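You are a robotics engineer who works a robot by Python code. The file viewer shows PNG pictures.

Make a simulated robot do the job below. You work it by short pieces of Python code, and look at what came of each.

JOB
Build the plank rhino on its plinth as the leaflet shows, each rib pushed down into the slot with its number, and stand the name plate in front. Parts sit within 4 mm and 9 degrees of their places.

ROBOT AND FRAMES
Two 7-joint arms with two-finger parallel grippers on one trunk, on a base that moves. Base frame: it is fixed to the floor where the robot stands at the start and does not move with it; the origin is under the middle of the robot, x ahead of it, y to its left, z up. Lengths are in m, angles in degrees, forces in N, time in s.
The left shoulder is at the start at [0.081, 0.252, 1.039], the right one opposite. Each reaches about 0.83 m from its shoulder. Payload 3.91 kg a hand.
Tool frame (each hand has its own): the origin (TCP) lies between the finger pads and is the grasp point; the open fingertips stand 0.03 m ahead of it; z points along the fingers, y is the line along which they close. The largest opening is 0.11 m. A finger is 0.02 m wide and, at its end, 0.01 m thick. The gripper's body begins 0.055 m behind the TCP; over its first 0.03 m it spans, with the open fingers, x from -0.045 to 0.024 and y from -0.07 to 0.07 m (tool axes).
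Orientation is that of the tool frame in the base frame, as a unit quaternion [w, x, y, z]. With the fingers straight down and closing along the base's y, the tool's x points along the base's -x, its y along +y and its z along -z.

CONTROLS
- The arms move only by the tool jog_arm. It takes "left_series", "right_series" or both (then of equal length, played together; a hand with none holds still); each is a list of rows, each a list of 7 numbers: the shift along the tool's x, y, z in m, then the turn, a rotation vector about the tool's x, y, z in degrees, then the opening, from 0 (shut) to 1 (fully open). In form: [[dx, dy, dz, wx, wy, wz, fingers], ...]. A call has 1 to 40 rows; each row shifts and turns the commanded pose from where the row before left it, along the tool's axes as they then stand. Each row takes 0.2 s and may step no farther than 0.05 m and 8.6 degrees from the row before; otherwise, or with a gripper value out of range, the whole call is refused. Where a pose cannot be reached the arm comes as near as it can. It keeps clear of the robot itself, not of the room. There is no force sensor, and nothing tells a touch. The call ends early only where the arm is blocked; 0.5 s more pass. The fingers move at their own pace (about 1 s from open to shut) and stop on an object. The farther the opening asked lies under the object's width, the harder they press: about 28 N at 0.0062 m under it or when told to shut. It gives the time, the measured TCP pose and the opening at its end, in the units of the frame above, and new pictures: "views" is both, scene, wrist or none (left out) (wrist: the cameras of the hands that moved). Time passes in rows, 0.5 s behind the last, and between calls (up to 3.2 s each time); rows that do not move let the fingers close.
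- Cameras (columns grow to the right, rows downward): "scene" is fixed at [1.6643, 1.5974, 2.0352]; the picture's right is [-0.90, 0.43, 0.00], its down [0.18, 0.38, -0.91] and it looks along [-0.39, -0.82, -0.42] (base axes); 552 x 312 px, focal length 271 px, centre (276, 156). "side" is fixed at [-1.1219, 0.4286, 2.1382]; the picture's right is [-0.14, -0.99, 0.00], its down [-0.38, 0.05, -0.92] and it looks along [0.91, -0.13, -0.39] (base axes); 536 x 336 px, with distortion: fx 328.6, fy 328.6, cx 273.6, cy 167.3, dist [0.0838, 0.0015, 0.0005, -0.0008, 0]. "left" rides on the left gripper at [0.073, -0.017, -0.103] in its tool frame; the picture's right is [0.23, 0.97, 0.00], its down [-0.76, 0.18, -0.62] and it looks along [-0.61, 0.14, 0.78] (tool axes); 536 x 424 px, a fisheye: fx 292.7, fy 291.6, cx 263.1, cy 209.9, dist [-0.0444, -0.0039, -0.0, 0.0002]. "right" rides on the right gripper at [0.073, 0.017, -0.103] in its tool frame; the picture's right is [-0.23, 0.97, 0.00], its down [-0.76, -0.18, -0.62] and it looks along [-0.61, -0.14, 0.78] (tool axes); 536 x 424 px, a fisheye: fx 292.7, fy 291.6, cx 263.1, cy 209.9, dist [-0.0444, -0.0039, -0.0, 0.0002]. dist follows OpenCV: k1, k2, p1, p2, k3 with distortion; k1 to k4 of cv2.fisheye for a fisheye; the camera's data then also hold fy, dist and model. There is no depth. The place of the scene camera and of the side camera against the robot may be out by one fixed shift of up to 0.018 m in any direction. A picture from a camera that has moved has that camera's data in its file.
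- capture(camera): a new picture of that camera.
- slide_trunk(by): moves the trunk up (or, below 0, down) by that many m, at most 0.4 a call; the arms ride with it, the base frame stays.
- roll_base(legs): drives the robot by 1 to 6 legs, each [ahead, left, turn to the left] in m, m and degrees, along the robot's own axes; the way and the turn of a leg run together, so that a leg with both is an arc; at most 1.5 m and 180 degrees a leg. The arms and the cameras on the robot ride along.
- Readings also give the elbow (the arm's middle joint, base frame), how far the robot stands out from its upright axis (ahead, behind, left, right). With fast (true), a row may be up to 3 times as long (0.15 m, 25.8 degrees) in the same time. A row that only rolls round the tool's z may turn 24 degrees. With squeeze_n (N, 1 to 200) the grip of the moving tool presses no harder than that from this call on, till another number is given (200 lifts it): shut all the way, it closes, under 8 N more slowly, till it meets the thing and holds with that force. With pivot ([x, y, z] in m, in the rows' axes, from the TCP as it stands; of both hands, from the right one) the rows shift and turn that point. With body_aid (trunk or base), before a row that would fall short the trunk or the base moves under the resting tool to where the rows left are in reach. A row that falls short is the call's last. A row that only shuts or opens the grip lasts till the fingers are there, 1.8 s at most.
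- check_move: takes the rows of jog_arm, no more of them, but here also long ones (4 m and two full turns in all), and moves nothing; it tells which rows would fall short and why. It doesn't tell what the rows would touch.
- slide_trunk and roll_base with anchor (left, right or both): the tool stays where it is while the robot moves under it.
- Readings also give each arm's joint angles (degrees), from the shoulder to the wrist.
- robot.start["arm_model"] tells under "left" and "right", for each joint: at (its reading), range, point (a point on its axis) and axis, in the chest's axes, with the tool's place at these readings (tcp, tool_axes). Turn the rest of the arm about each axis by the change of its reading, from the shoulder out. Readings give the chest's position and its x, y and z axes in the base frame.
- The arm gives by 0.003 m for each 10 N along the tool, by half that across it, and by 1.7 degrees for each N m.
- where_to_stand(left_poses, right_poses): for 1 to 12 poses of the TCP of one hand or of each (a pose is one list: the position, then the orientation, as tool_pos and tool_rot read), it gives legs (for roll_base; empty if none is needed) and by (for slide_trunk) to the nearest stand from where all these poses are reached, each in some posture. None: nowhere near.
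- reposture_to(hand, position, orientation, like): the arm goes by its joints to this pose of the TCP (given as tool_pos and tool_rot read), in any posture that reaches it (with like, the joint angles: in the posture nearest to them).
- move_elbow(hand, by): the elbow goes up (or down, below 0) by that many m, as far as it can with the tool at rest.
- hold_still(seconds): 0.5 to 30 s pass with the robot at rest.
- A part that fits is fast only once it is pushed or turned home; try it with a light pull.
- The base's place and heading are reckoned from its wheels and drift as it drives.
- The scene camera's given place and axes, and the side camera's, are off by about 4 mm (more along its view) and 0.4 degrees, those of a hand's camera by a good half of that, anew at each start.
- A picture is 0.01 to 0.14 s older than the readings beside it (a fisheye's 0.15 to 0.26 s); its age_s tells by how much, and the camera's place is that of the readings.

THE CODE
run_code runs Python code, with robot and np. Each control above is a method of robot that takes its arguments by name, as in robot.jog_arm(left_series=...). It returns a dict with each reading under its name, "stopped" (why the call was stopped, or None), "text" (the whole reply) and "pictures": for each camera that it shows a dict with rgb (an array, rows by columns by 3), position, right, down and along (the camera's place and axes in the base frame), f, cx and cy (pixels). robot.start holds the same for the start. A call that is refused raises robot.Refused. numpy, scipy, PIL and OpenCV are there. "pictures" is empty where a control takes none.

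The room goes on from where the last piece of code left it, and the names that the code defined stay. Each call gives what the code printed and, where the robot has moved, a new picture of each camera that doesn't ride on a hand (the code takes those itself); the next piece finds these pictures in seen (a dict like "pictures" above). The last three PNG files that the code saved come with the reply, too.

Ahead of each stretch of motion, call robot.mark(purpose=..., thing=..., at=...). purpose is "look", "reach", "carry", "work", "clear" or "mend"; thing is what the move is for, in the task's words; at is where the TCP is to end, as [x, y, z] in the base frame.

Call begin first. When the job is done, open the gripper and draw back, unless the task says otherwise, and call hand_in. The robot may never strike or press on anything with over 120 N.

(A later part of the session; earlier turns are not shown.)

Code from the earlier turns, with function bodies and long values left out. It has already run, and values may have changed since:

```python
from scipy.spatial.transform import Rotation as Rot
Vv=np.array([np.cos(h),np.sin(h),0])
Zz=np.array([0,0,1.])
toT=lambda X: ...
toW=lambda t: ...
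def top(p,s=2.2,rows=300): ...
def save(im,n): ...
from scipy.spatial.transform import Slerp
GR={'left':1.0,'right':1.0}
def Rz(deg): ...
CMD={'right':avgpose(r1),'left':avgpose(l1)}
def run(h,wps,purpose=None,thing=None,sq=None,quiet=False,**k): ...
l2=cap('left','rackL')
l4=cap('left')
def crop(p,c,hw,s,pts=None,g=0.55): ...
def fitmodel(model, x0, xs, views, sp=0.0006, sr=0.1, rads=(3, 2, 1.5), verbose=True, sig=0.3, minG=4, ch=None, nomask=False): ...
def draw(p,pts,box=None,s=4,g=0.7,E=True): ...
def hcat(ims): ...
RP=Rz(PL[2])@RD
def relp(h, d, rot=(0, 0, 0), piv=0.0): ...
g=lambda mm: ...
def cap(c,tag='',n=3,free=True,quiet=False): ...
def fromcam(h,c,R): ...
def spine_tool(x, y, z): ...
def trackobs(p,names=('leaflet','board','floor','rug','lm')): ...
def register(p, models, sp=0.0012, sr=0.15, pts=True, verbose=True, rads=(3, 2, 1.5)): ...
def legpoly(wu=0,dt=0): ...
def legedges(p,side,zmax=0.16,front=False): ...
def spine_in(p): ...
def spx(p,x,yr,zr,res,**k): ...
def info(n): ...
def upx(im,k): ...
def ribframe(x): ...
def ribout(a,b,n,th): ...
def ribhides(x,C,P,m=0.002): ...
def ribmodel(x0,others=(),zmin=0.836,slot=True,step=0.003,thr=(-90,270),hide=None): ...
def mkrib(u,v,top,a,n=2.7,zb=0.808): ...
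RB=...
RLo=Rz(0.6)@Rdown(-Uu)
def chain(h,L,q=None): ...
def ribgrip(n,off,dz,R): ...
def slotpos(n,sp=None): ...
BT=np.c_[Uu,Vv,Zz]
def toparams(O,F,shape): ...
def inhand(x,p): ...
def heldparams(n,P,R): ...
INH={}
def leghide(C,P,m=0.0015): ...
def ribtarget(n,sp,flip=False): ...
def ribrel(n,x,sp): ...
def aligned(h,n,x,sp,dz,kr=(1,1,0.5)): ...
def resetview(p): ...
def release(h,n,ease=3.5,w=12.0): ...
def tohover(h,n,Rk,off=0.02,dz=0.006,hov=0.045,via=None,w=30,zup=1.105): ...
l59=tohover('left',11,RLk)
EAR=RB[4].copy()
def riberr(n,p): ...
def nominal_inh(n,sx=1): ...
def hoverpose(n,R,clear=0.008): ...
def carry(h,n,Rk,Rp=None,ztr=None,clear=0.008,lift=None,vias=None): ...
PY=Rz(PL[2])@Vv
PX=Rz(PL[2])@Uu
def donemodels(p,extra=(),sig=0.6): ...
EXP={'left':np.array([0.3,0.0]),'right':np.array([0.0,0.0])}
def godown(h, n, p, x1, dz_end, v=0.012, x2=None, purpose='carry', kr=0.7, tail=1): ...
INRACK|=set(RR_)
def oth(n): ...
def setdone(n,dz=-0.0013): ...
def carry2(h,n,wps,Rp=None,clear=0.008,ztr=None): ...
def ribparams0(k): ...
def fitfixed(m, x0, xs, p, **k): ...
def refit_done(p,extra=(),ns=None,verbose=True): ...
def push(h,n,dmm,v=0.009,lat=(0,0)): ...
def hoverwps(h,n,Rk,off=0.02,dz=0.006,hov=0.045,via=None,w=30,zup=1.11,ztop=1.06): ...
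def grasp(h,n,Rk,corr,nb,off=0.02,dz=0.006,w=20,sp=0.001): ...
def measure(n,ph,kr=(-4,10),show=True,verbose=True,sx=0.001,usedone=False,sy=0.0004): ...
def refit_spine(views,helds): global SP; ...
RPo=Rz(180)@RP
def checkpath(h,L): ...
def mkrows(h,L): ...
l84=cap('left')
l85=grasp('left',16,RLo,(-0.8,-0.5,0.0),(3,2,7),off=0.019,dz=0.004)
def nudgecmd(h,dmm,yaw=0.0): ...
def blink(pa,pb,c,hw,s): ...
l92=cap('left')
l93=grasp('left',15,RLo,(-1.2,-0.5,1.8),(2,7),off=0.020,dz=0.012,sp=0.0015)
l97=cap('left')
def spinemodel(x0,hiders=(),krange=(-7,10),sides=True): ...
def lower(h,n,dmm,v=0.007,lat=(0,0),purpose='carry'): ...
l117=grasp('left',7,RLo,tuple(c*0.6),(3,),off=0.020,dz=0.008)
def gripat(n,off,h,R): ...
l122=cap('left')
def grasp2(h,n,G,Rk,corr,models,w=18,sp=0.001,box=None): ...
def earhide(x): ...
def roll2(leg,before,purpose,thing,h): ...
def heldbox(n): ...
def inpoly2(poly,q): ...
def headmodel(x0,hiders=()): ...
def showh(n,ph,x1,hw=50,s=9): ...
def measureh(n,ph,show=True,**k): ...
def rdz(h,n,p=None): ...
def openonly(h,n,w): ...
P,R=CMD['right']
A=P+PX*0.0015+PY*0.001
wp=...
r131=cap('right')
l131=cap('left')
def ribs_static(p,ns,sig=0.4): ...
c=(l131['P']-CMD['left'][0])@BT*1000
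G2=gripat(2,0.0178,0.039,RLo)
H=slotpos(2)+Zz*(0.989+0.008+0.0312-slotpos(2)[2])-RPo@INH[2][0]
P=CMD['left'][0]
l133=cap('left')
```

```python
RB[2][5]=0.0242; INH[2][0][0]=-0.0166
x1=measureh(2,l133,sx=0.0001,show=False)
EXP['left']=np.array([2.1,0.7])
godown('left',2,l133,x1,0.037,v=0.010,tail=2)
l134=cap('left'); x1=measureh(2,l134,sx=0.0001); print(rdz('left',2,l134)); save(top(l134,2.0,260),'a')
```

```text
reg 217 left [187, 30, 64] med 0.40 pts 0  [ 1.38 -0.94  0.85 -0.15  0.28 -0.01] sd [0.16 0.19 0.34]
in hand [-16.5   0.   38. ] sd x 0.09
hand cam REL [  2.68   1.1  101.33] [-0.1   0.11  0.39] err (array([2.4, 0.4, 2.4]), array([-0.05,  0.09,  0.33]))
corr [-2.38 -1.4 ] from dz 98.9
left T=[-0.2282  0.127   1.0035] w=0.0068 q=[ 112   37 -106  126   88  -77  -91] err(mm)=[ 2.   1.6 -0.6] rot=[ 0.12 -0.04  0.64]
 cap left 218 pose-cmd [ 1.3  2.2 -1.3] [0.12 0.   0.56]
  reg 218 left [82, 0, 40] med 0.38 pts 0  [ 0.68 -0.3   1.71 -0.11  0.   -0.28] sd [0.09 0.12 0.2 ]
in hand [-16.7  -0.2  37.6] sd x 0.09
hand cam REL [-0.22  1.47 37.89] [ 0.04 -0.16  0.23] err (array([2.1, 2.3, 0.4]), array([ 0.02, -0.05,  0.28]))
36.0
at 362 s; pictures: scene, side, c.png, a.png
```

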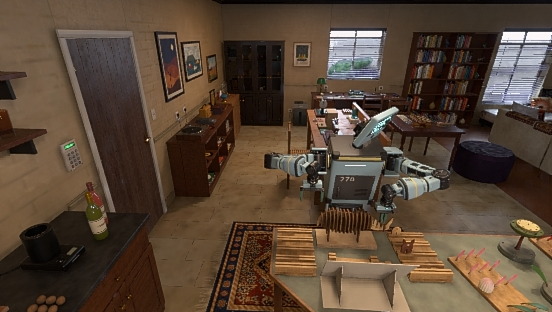

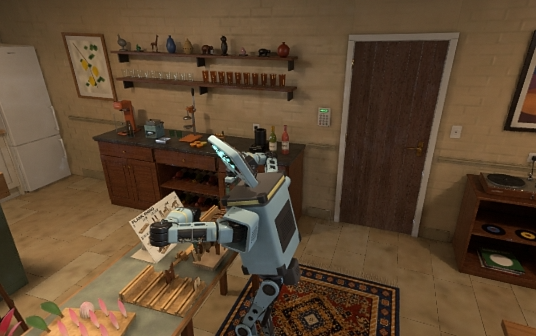

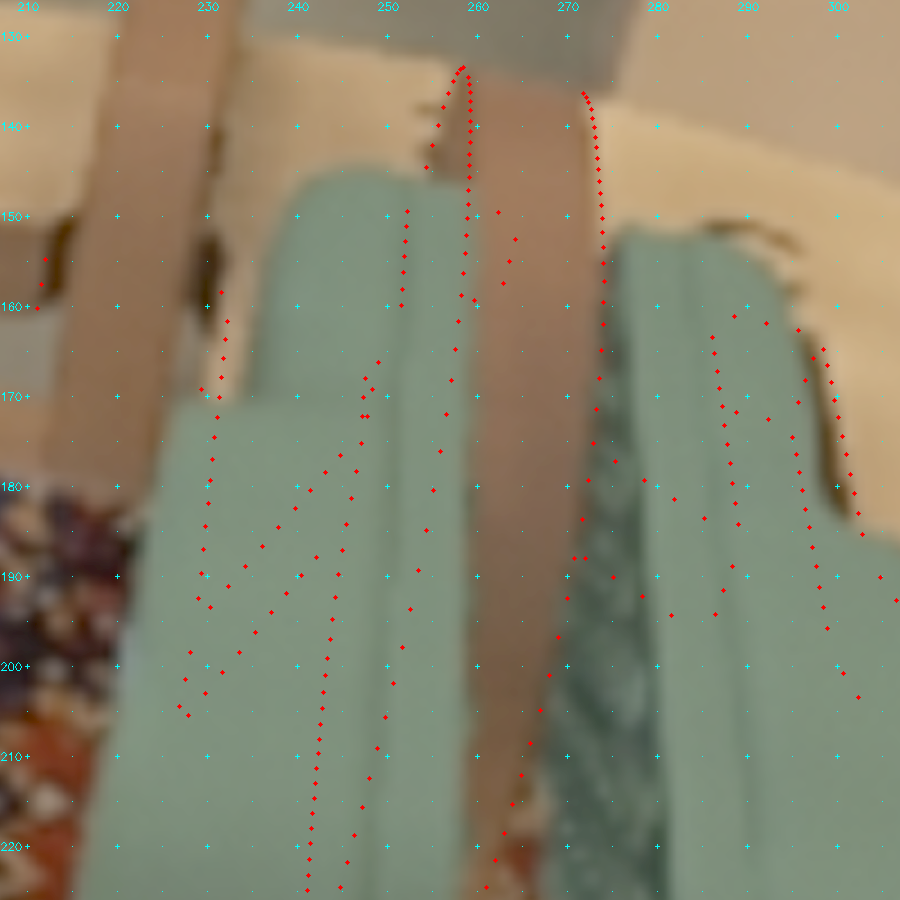

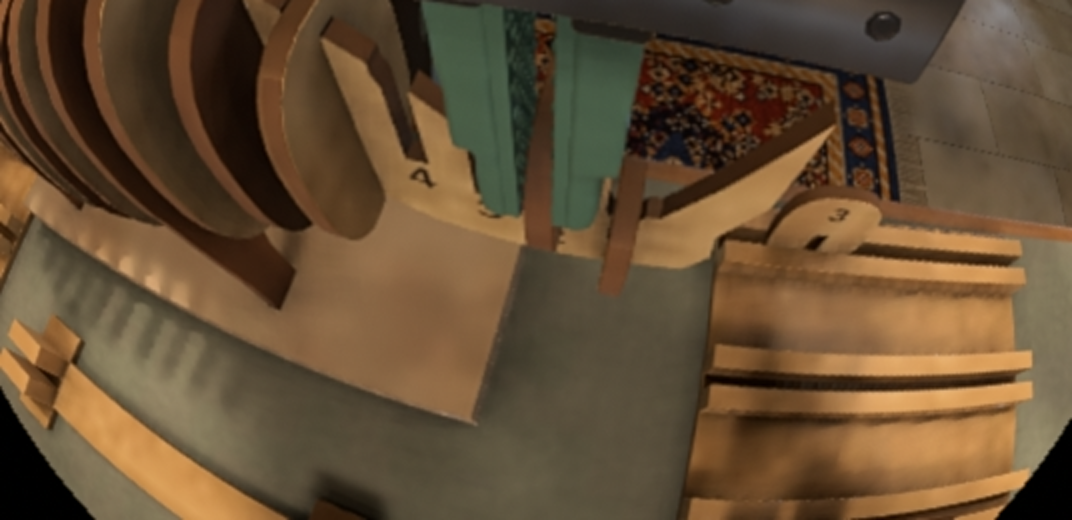

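```python
A,R=relp('left',(0.2,-1.4,-17.0))[:2]
run('left',[(relp('left',(0.2,-1.4,-3))[0],R,0.0,0.002),(A,R,0.0)],'carry','rib 2',v=0.004,tail=2)
l135=cap('left',free=False); x1=measureh(2,l135,sx=0.0001); print(rdz('left',2),rdz('left',2,l135)); save(top(l135,2.0,260),'a')
```

```text
left T=[-0.2257  0.1254  0.9872] w=0.0068 q=[ 110   36 -107  126   86  -76  -91] err(mm)=[4.4 1.4 0.1] rot=[0.03 0.02 0.54]
 cap left 219 pose-cmd [3.  2.4 0.9] [0.06 0.01 0.48]
  reg 219 left [104, 0, 50] med 0.42 pts 0  [-0.29 -1.3  -0.44 -0.14  0.08 -0.02] sd [0.07 0.17 0.36]
in hand [-16.6  -0.   37.9] sd x 0.10
hand cam REL [ 1.55 -1.1  20.6 ] [-0.08  0.02  0.33] err (array([3.5, 1.1, 0.5]), array([-0.1 ,  0.02,  0.46]))
20.4 21.1
at 364 s; pictures: scene, side, c.png, a.png
```

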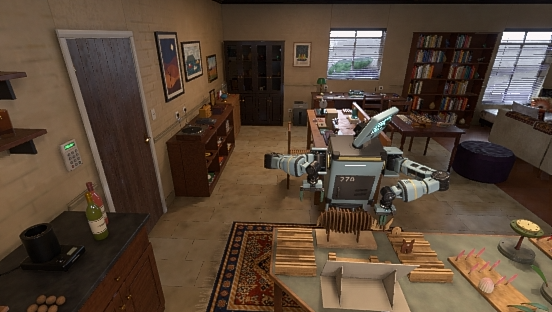

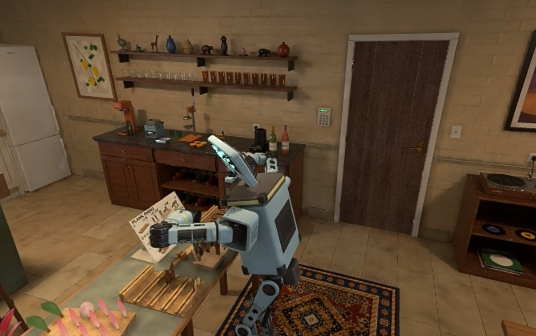

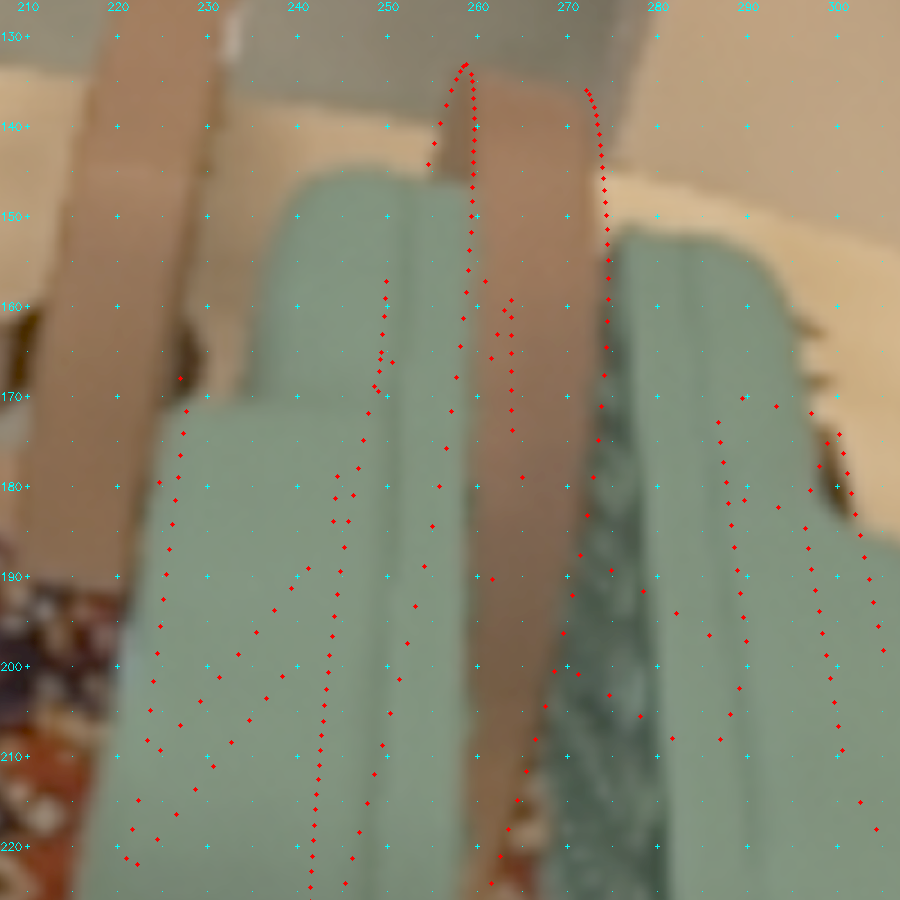

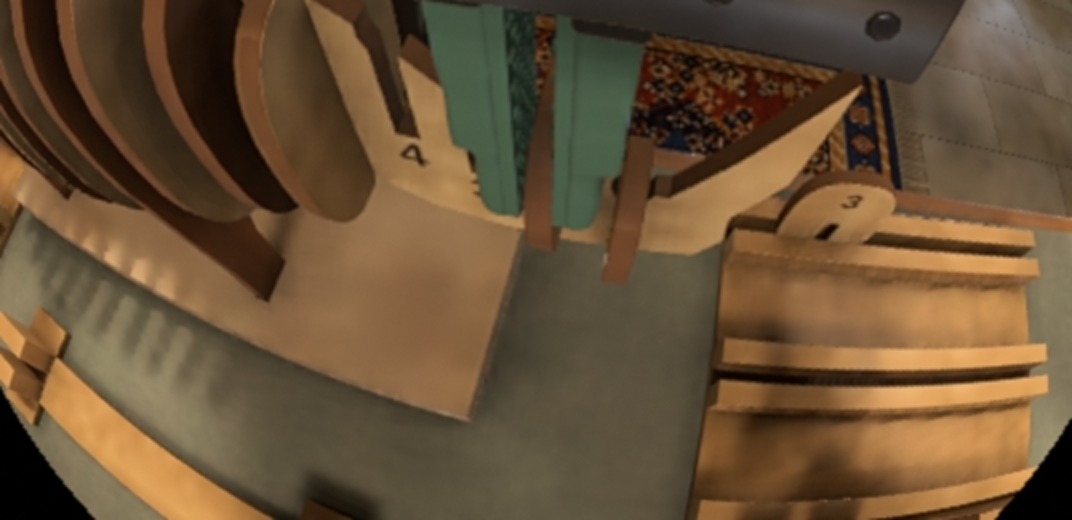

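```python
A,R=relp('left',(-1.3,0.4,-20.0))[:2]
run('left',[(relp('left',(-1.3,0.4,-2))[0],R,0.0,0.0015),(A,R,0.0)],'work','rib 2',v=0.004,tail=2)
l136=cap('left',free=False); x1=measureh(2,l136,sx=0.0001); print(rdz('left',2),rdz('left',2,l136)); save(top(l136,2.0,260),'a')
```

```text
left T=[-0.2291  0.1266  0.9662] w=0.0068 q=[ 108   36 -110  125   83  -74  -91] err(mm)=[ 2.2  2.2 -0.9] rot=[-0.03 -0.08  0.64]
 cap left 220 pose-cmd [ 1.5  2.7 -0.8] [ 0.05 -0.06  0.6 ]
  reg 220 left [33, 0, 10] med 0.35 pts 0  [ 0.91 -0.14 -1.79 -0.06  0.02 -0.09] sd [0.09 0.25 0.68]
in hand [-16.7  -0.2  37.7] sd x 0.09
hand cam REL [-0.87  1.18 -2.24] [ 0.02 -0.11  0.39] err (array([ 2.6,  3. , -2.6]), array([-0.01, -0.07,  0.52]))
-0.6 -0.6
at 366 s; pictures: scene, side, c.png, a.png
```

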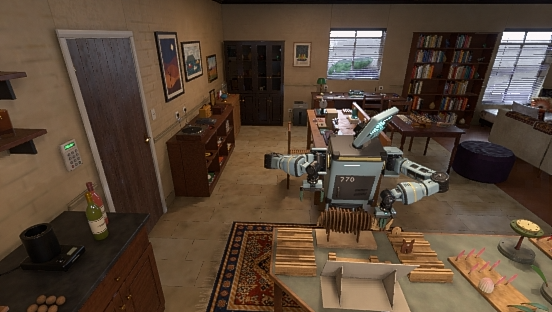

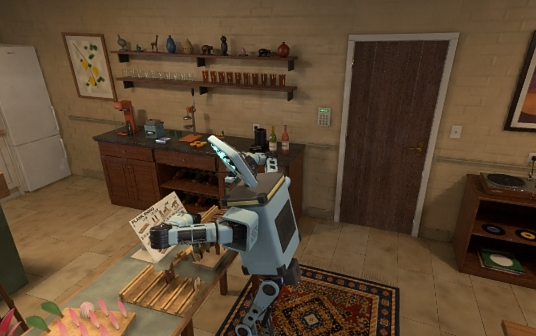

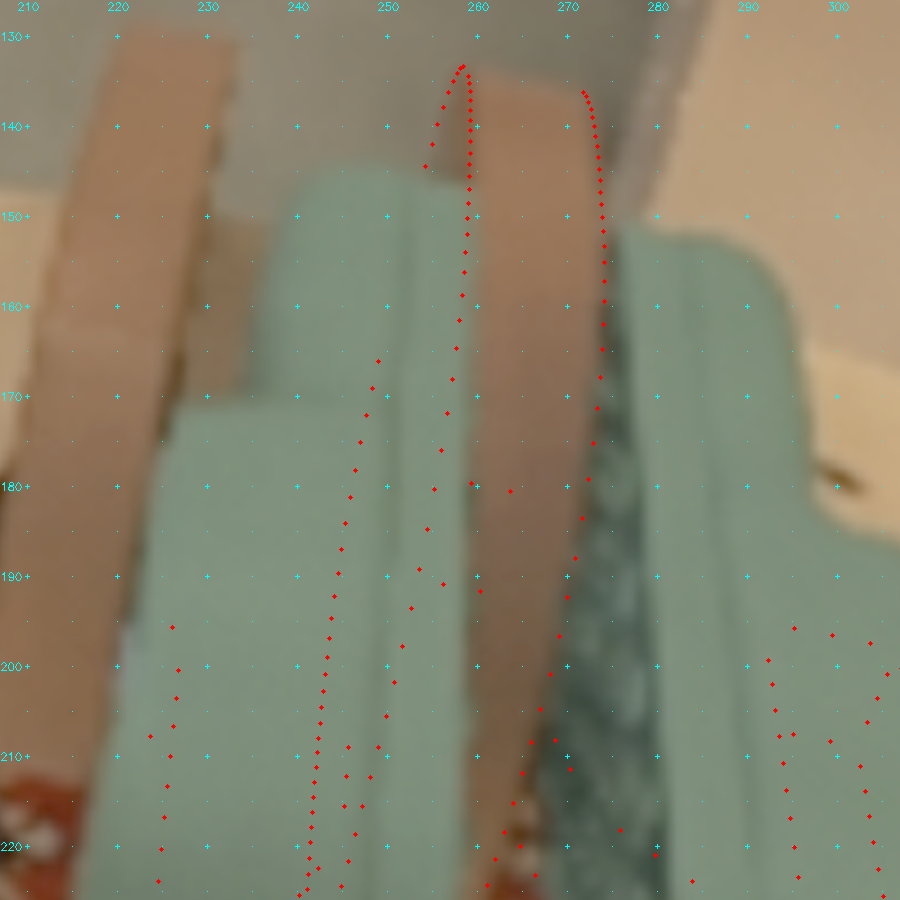

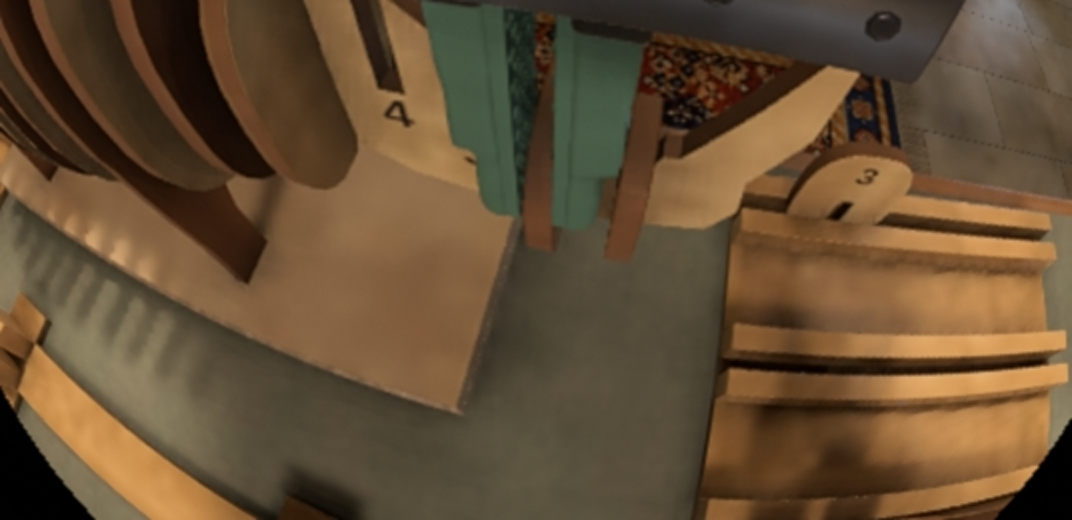

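```python
A,R=relp('left',(0.2,-0.3,-1.7))[:2]
run('left',[(A,R,0.0)],'work','rib 2',v=0.002,tail=1)
l137=cap('left',free=False); print(rdz('left',2),rdz('left',2,l137))
save(hcat([crop(l136,(255,150),60,4.5),crop(l137,(255,150),60,4.5)]),'a')
```

```text
left T=[-0.2294  0.1266  0.9655] w=0.0068 q=[ 108   36 -110  125   83  -74  -91] err(mm)=[1.8 2.5 0.1] rot=[-0.03 -0.08  0.54]
 cap left 221 pose-cmd [ 1.6  3.1 -0.3] [ 0.02 -0.04  0.53]
-1.3 -1.8
Traceback (most recent call last):
  File "code220", line 4, in <module>
    save(hcat([crop(l136,(255,150),60,4.5),crop(l137,(255,150),60,4.5)]),'a')
               ~~~~^^^^^^^^^^^^^^^^^^^^^^^
  File "code30", line 5, in crop
    im=br(cv2.warpAffine(p['rgb'],M,(2*hw*s,2*hw*s),flags=cv2.INTER_CUBIC),g)
          ~~~~~~~~~~~~~~^^^^^^^^^^^^^^^^^^^^^^^^^^^^^^^^^^^^^^^^^^^^^^^^^^
cv2.error: OpenCV(4.12.0) :-1: error: (-5:Bad argument) in function 'warpAffine'
> Overload resolution failed:
>  - Can't parse 'dsize'. Sequence item with index 0 has a wrong type
>  - Can't parse 'dsize'. Sequence item with index 0 has a wrong type
at 367 s; pictures: scene, side
```

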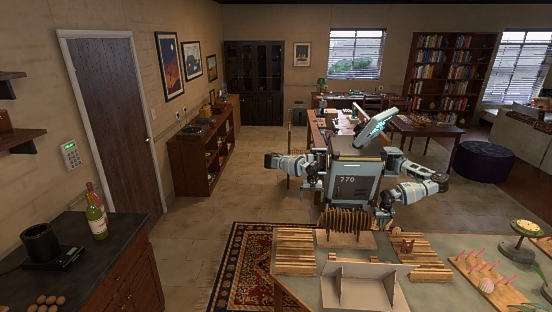

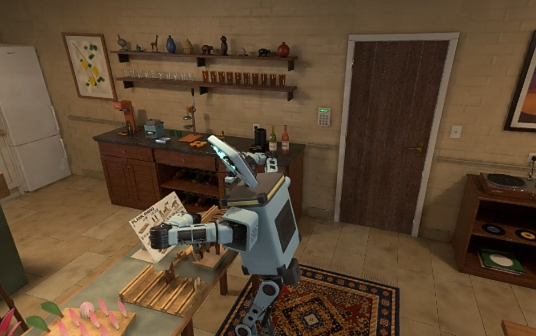

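```python
openonly('left',2,13.0)
l138=cap('left',free=False)
save(hcat([crop(l136,(255,160),52,4),crop(l137,(255,160),52,4),crop(l138,(255,160),52,4)]),'a')
```

```text
left T=[-0.2282  0.1264  0.9634] w=0.0130 q=[ 108   36 -110  125   82  -74  -91]
 cap left 222 pose-cmd [ 2.4  3.1 -1.9] [ 0.06  0.06 -0.02]
at 367 s; pictures: scene, side, a.png
```

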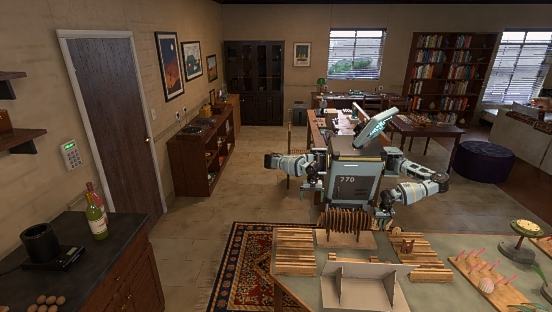

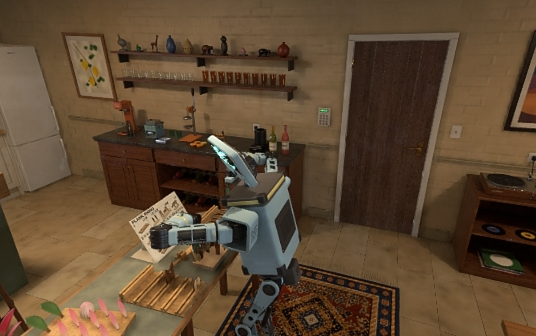

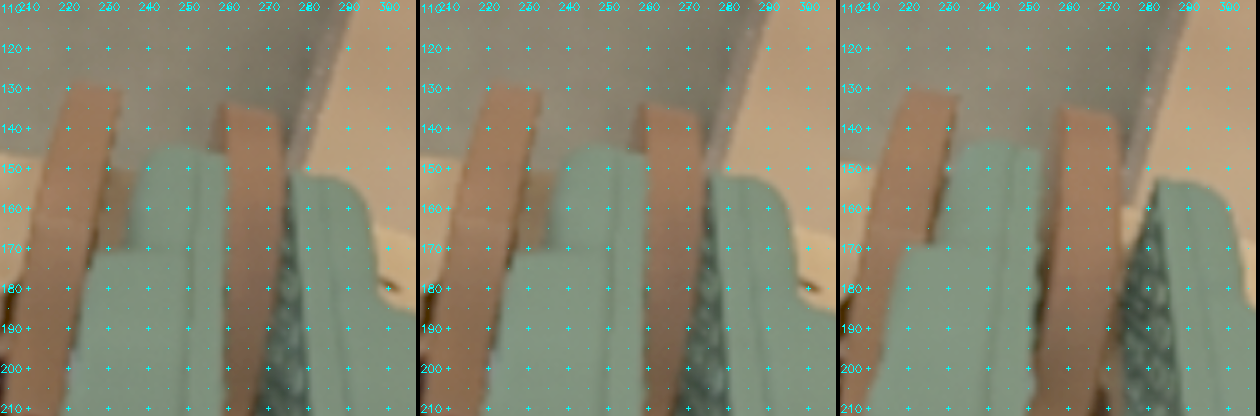

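```python
setdone(2,-0.001)
nudgecmd('left',(1.5,1.7,-0.5),0.25)
RB[3][4]=0.8443; RB[3][6]=0.0386
G3=gripat(3,0.0185,0.046,RLo); print(toT(G3))
P,R=CMD['left']
wp=[(np.r_[P[:2],1.07],R,GR['left'],0.02),(toW([-0.31,0.125,1.075]),Rz(55)@RPo,GR['left'],0.04),(toW([-0.381,0.10,1.04]),RLo,g(26),0.03),(G3+Zz*0.062+Vv*0.004,RLo,g(28),0.015),(G3+Zz*0.034,RLo,g(28))]
run('left',wp,'reach','rib 3',v=0.033,tail=2)
l139=cap('left')
register(l139,ribs_static(l139,(3,4)),pts=False,sp=0.002,sr=0.15,rads=(4,3,2,1.5))
c=(l139['P']-CMD['left'][0])@BT*1000; print(c.round(1))
save(top(l139,2.0,260),'a'); save(draw(l139,np.concatenate([m[0] for m in ribs_static(l139,(3,4))]),s=3),'b')
```

```text
[-0.3814  0.0508  0.8903]
left T=[-0.3799  0.0515  0.9219] w=0.0286 q=[ 107   69 -122  141   67  -71  -14] err(mm)=[ 1.5  0.7 -2.4] rot=[ 0.42 -0.25 -0.16]
 cap left 223 pose-cmd [ 0.9  0.8 -2.2] [ 0.34 -0.21 -0.15]
  reg 223 left [46, 71] med 0.10 pts 0  [ 0.1  -0.42  0.38  0.03 -0.01 -0.01] sd [0.33 0.16 0.41]
[ 1.1  0.5 -1.8]
at 372 s; pictures: scene, side, a.png, b.png
```

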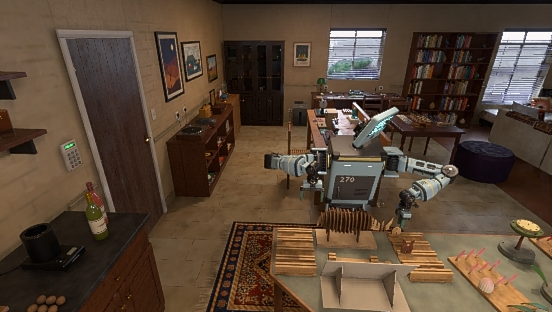

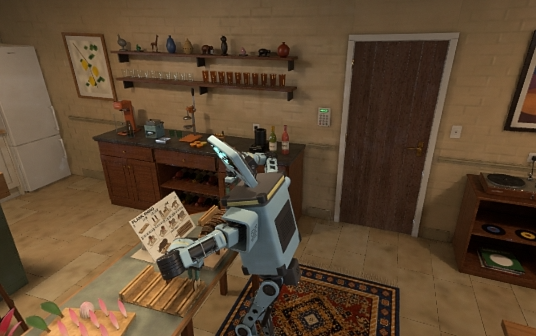

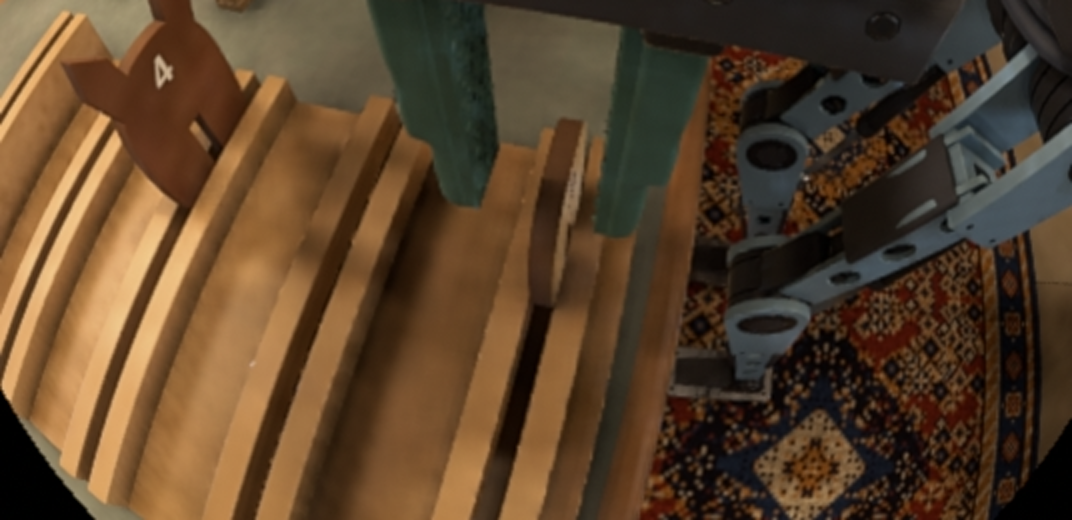

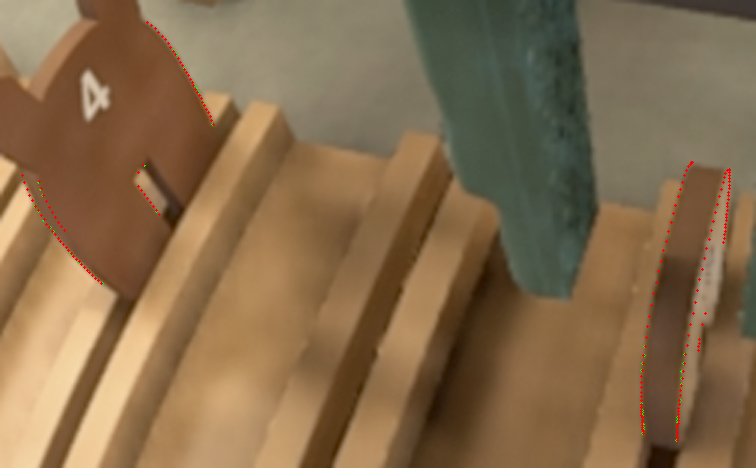

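```python
l140=grasp2('left',3,G3,RLo,(1.0,0.5,-1.8),lambda p:ribs_static(p,(4,),sig=0.6))
nominal_inh(3); INH[3][0][1]=-0.0003
H,dz=hoverpose(3,RPo,0.010); print(toT(H),dz)
P=CMD['left'][0]
wp=[(P+Zz*0.045,RLo,0.0,0.012),(toW([-0.381,0.092,1.02]),RLo,0.0,0.04),(toW([-0.365,0.118,1.122]),Rz(-22)@RLo,0.0,0.04),(toW([-0.26,0.127,1.125]),Rz(-80)@RLo,0.0,0.04),(np.r_[H[:2],1.115],RPo,0.0,0.02),(H,RPo,0.0)]
run('left',wp,'carry','rib 3',v=0.033,tail=2)
l141=cap('left'); x1=measureh(3,l141,sx=0.0006); save(top(l141,2.0,260),'a')
```

```text
left T=[-0.3811  0.0511  0.8902] w=0.0074 q=[ 102   67 -124  138   62  -68  -13] err(mm)=[ 1.3  0.8 -1.9] rot=[ 0.25 -0.05 -0.16]
 cap left 224 pose-cmd [ 0.2  1.3 -2. ] [ 0.21 -0.08 -0.18]
  reg 224 left [66] med 0.08 pts 0  [ 0.49 -0.47 -0.07 -0.01 -0.   -0.02] sd [0.39 0.36 0.51]
P [-0.3815  0.0513  0.8901] plan [-0.3814  0.0508  0.8903]
  view 224 left 31 / 154 med 0.06 [-0.  0. -0.  0. -0.  0.]
shift [ 0.0005  0.0006 -0.0116 -0.6163  0.0001] INH [-19.1  -0.   45.7] [[-1.     0.008 -0.002]
 [ 0.008  1.     0.005]
 [ 0.002  0.005 -1.   ]]
[-0.2048  0.1284  1.0693] 0.08548695652173909
left T=[-0.2056  0.1277  1.0687] w=0.0074 q=[ 119   33 -100  125   99  -81  -91] err(mm)=[-0.8 -0.7 -0.6] rot=[ 0.24 -0.28  0.06]
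 cap left 225 pose-cmd [-1.3 -0.1 -0.2] [ 0.28 -0.24  0.06]
  reg 225 left [140, 33, 64] med 0.33 pts 0  [ 1.38 -2.31  1.15 -0.06  0.22  0.14] sd [0.18 0.18 0.28]
in hand [-18.6  -0.4  45.7] sd x 0.13
hand cam REL [ 1.06 -0.76 86.5 ] [0.07 0.21 0.29] err (array([ 1.1, -1.4,  0.9]), array([ 0.12, -0.08,  0.2 ]))
at 378 s; pictures: scene, side, b.png, c.png, a.png
```

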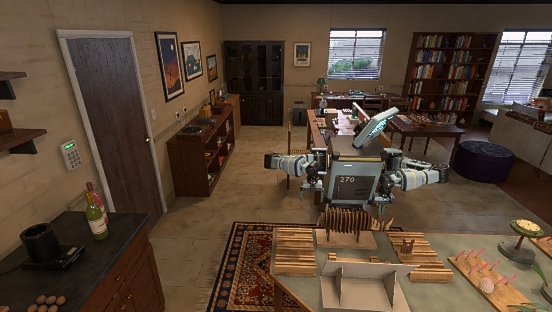

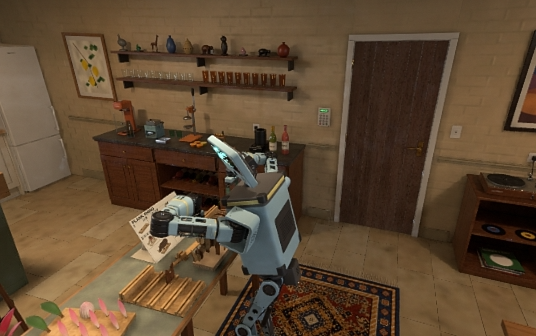

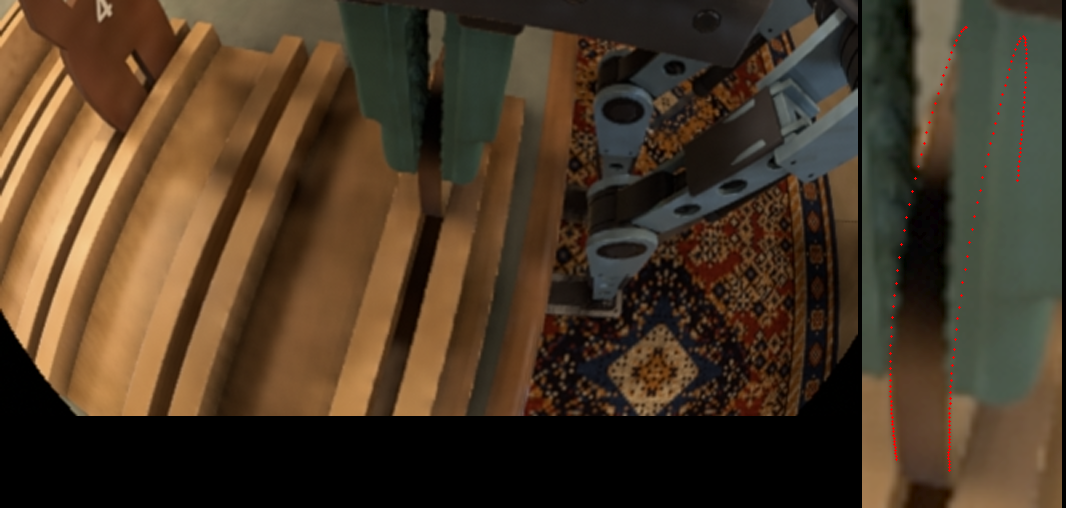

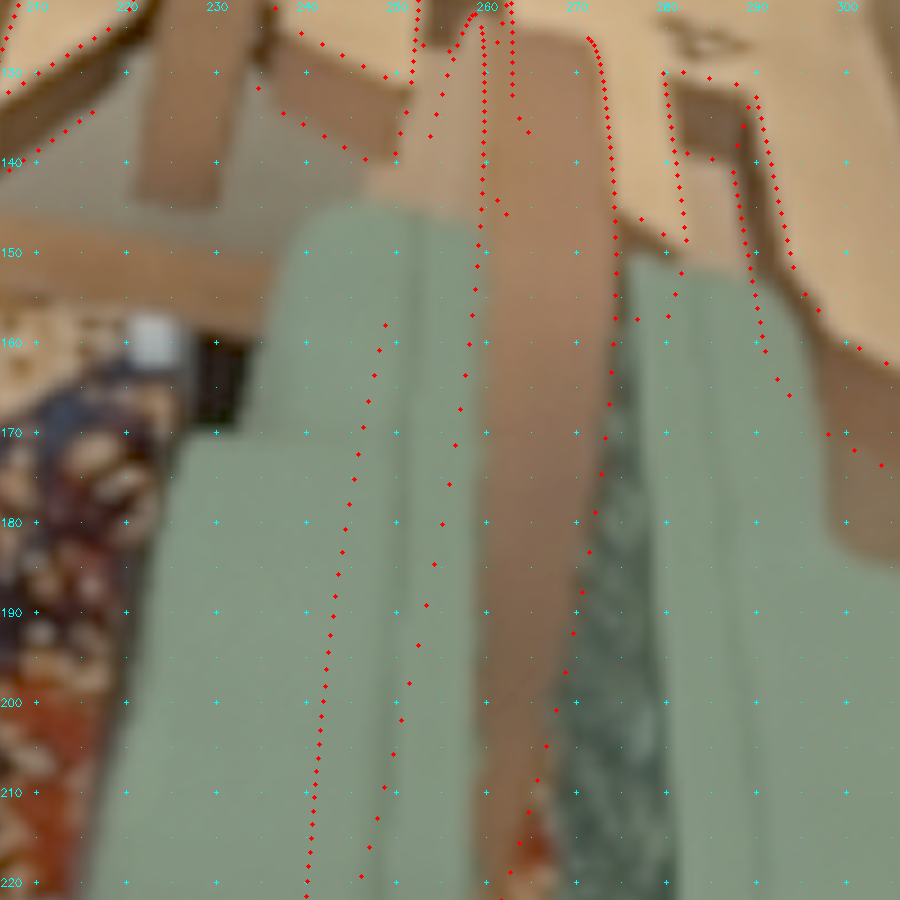

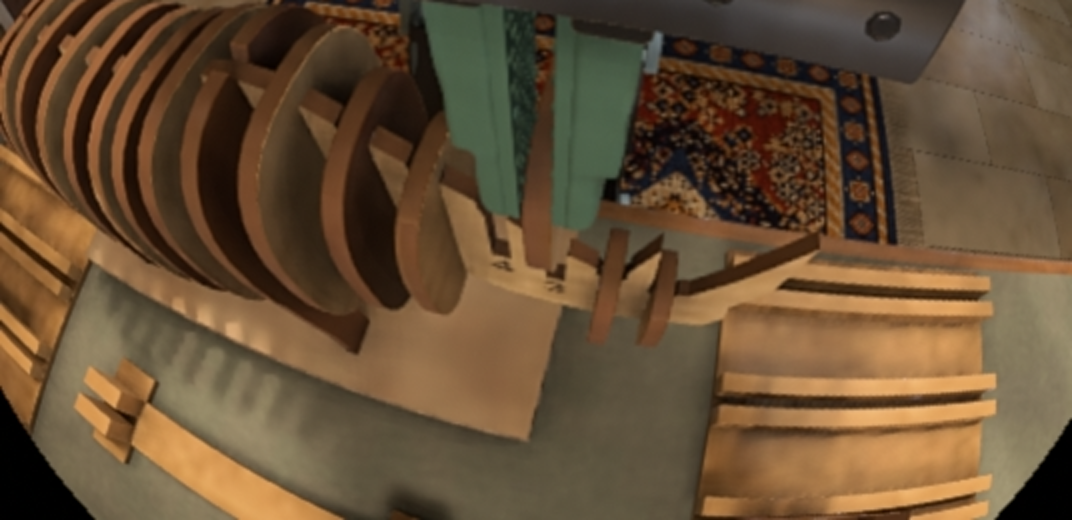

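```python
INH[3][0][0]=-0.0187
x1=measureh(3,l141,sx=0.0001,show=False)
EXP['left']=np.array([0.7,0.3])
godown('left',3,l141,x1,0.043,v=0.009,tail=2)
l142=cap('left'); x1=measureh(3,l142,sx=0.0002); print(rdz('left',3,l142)); save(top(l142,2.0,260),'a')
```

```text
reg 225 left [140, 33, 64] med 0.33 pts 0  [ 1.38 -2.31  1.15 -0.06  0.22  0.14] sd [0.18 0.18 0.28]
in hand [-18.6  -0.4  45.8] sd x 0.08
hand cam REL [ 1.08 -0.85 86.38] [0.07 0.22 0.28] err (array([ 1.1, -1.4,  0.9]), array([ 0.12, -0.08,  0.2 ]))
corr [-0.68 -0.85] from dz 85.5
left T=[-0.2055  0.1269  1.0269] w=0.0074 q=[ 114   33 -104  125   92  -78  -90] err(mm)=[ 0.  -0.7  0.1] rot=[ 0.19 -0.06 -0.18]
 cap left 226 pose-cmd [-0.6 -0.2  0.1] [ 0.25 -0.05 -0.17]
  reg 226 left [98, 17, 62] med 0.40 pts 0  [ 0.38 -1.9   0.23 -0.07  0.02  0.03] sd [0.16 0.17 0.35]
in hand [-18.9  -0.2  45.6] sd x 0.12
hand cam REL [ 0.06 -2.12 43.46] [ 0.08 -0.04 -0.22] err (array([ 0.6, -1.5,  0.3]), array([ 0.18, -0.07, -0.15]))
43.0
at 380 s; pictures: scene, side, c.png, a.png
```

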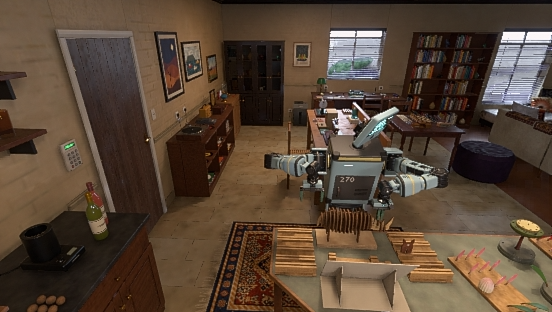

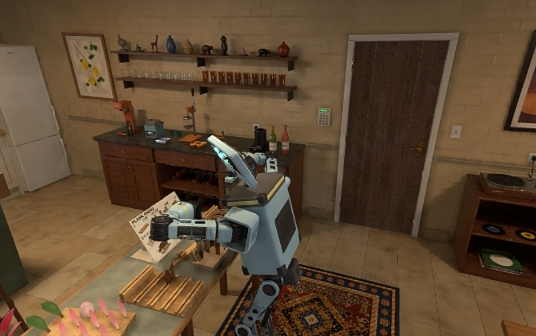

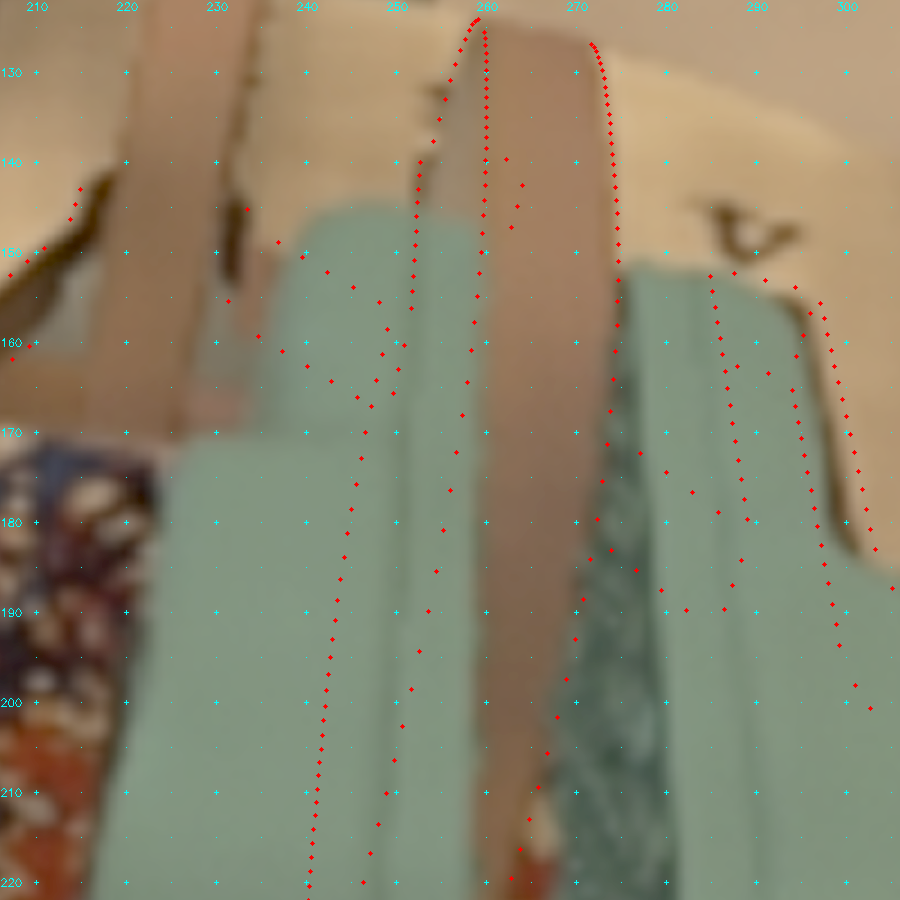

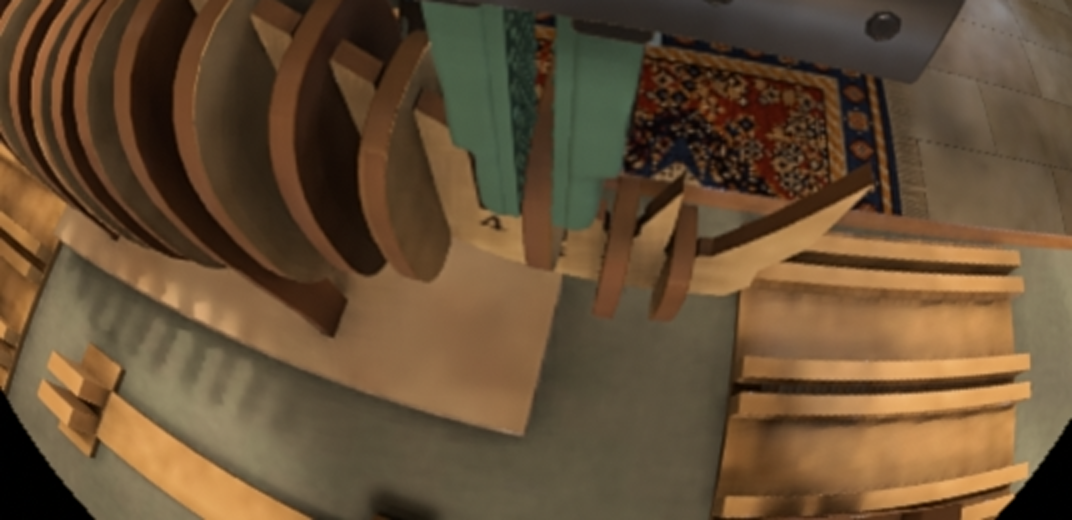

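```python
def lower2(h,n,dmm,lat,v=0.004,purpose='carry',first=3):
    A,R=relp(h,(lat[0],lat[1],-dmm))[:2]
    run(h,[(relp(h,(lat[0],lat[1],-first))[0],R,0.0,0.0015),(A,R,0.0)],purpose,'rib %d'%n,v=v,tail=2)
    p=cap(h,free=False); print('reading dz',rdz(h,n),rdz(h,n,p)); return p
l143=lower2('left',3,15.5,(0.3,1.8),first=2)
x1=measureh(3,l143,sx=0.0002); save(top(l143,2.0,260),'a')
```

```text
left T=[-0.2037  0.1291  1.0111] w=0.0074 q=[ 112   32 -105  124   90  -78  -90] err(mm)=[ 1.5 -0.4 -0.2] rot=[-0.01  0.06 -0.33]
 cap left 227 pose-cmd [ 0.7  0.6 -0.1] [ 0.09  0.04 -0.27]
reading dz 27.4 27.4
  reg 227 left [54, 6, 55] med 0.42 pts 0  [-0.3  -1.23  1.67 -0.19 -0.07 -0.22] sd [0.15 0.16 0.28]
in hand [-18.8  -0.1  45.7] sd x 0.11
hand cam REL [ 0.71  0.67 29.16] [-0.14 -0.19 -0.5 ] err (array([ 0.9, -0.6,  1.6]), array([-0.04, -0.12, -0.5 ]))
at 382 s; pictures: scene, side, c.png, a.png
```

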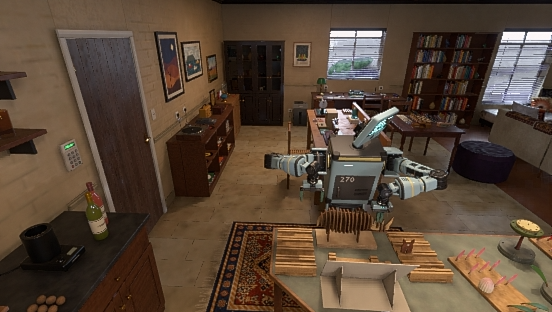

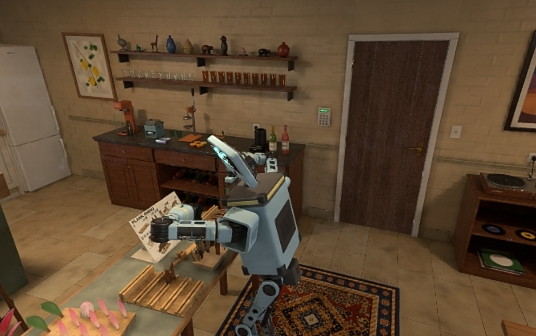

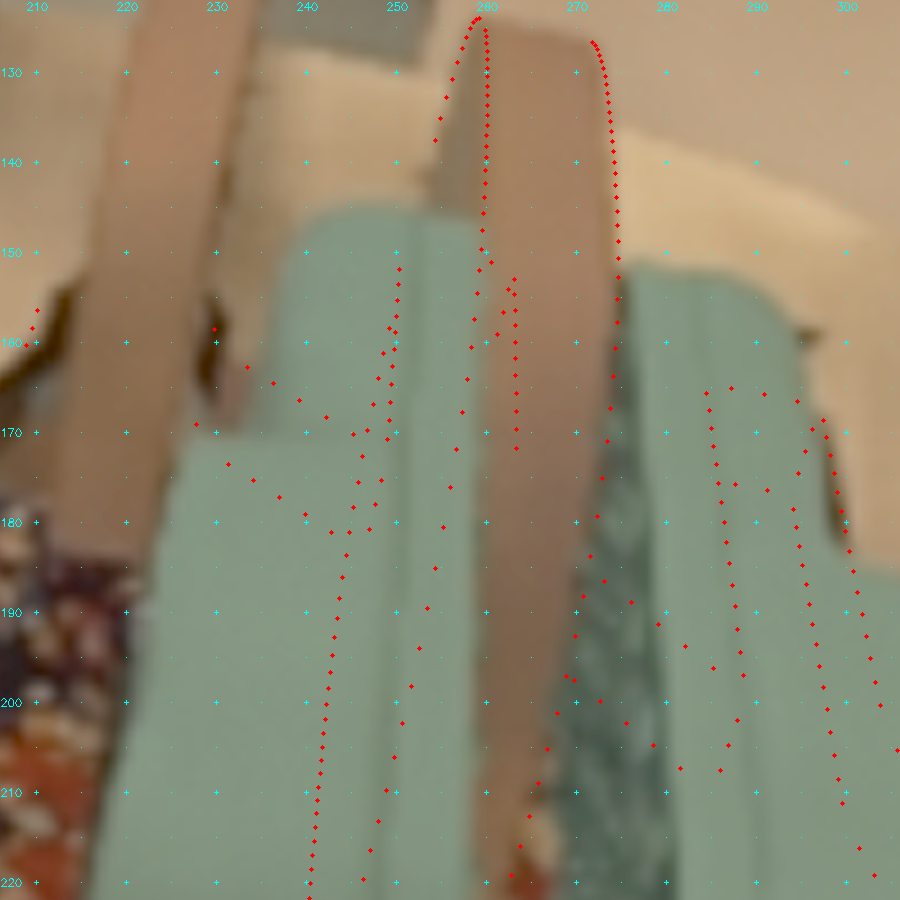

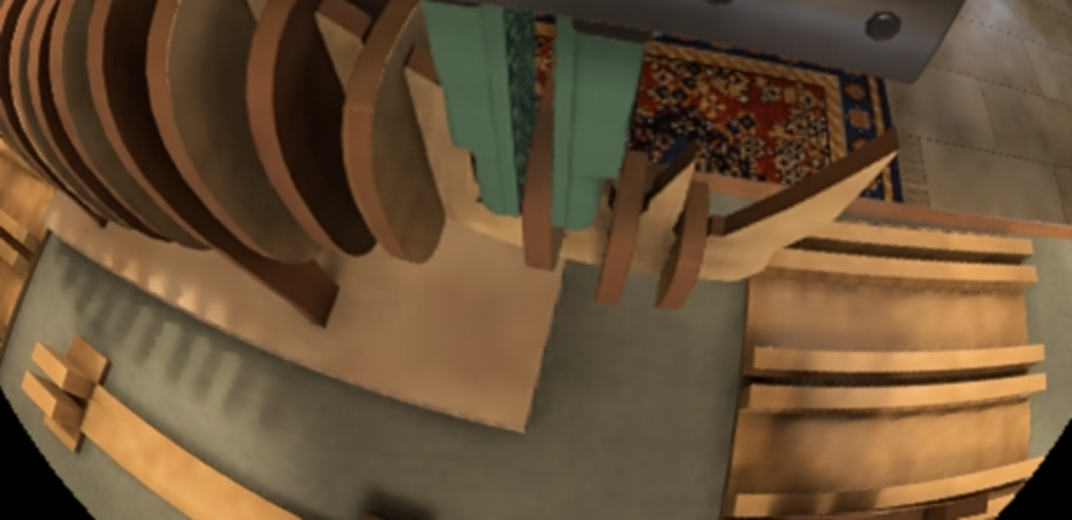

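```python
l144=lower2('left',3,29.5,(-0.4,-0.3),v=0.005,purpose='work')
save(top(l144,2.0,260),'a')
```

```text
left T=[-0.2047  0.1287  0.9819] w=0.0074 q=[ 110   32 -108  123   86  -75  -90] err(mm)=[ 1.  -0.5  0.1] rot=[ 0.19 -0.06 -0.23]
 cap left 228 pose-cmd [ 0.7 -0.4  0.6] [ 0.2  -0.03 -0.22]
reading dz -1.9 -1.5
at 384 s; pictures: scene, side, a.png
```

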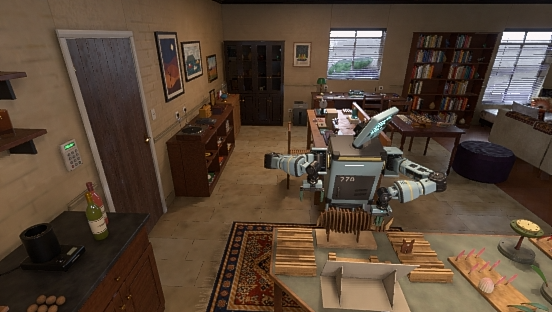

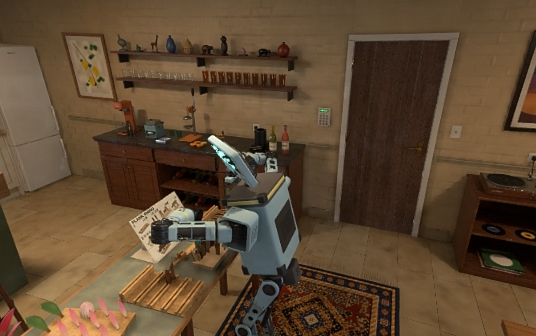

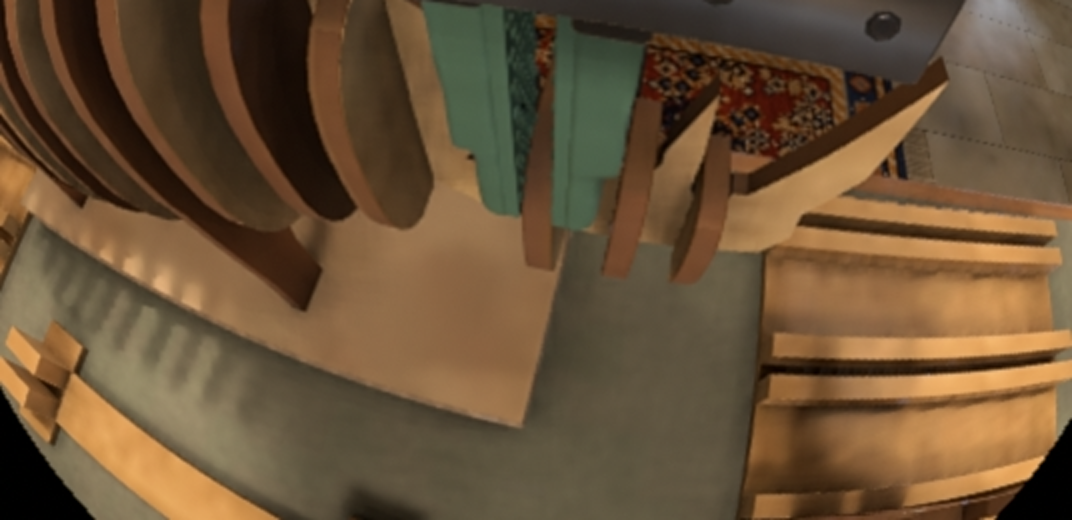

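```python
openonly('left',3,12.5)
l145=cap('left',free=False)
save(hcat([crop(l144,(250,150),56,5),crop(l145,(250,150),56,5)]),'a')
```

```text
left T=[-0.2048  0.1295  0.9795] w=0.0127 q=[ 109   32 -108  123   86  -75  -90]
 cap left 229 pose-cmd [ 0.8  0.4 -1.5] [ 0.12 -0.05 -0.25]
at 385 s; pictures: scene, side, a.png
```

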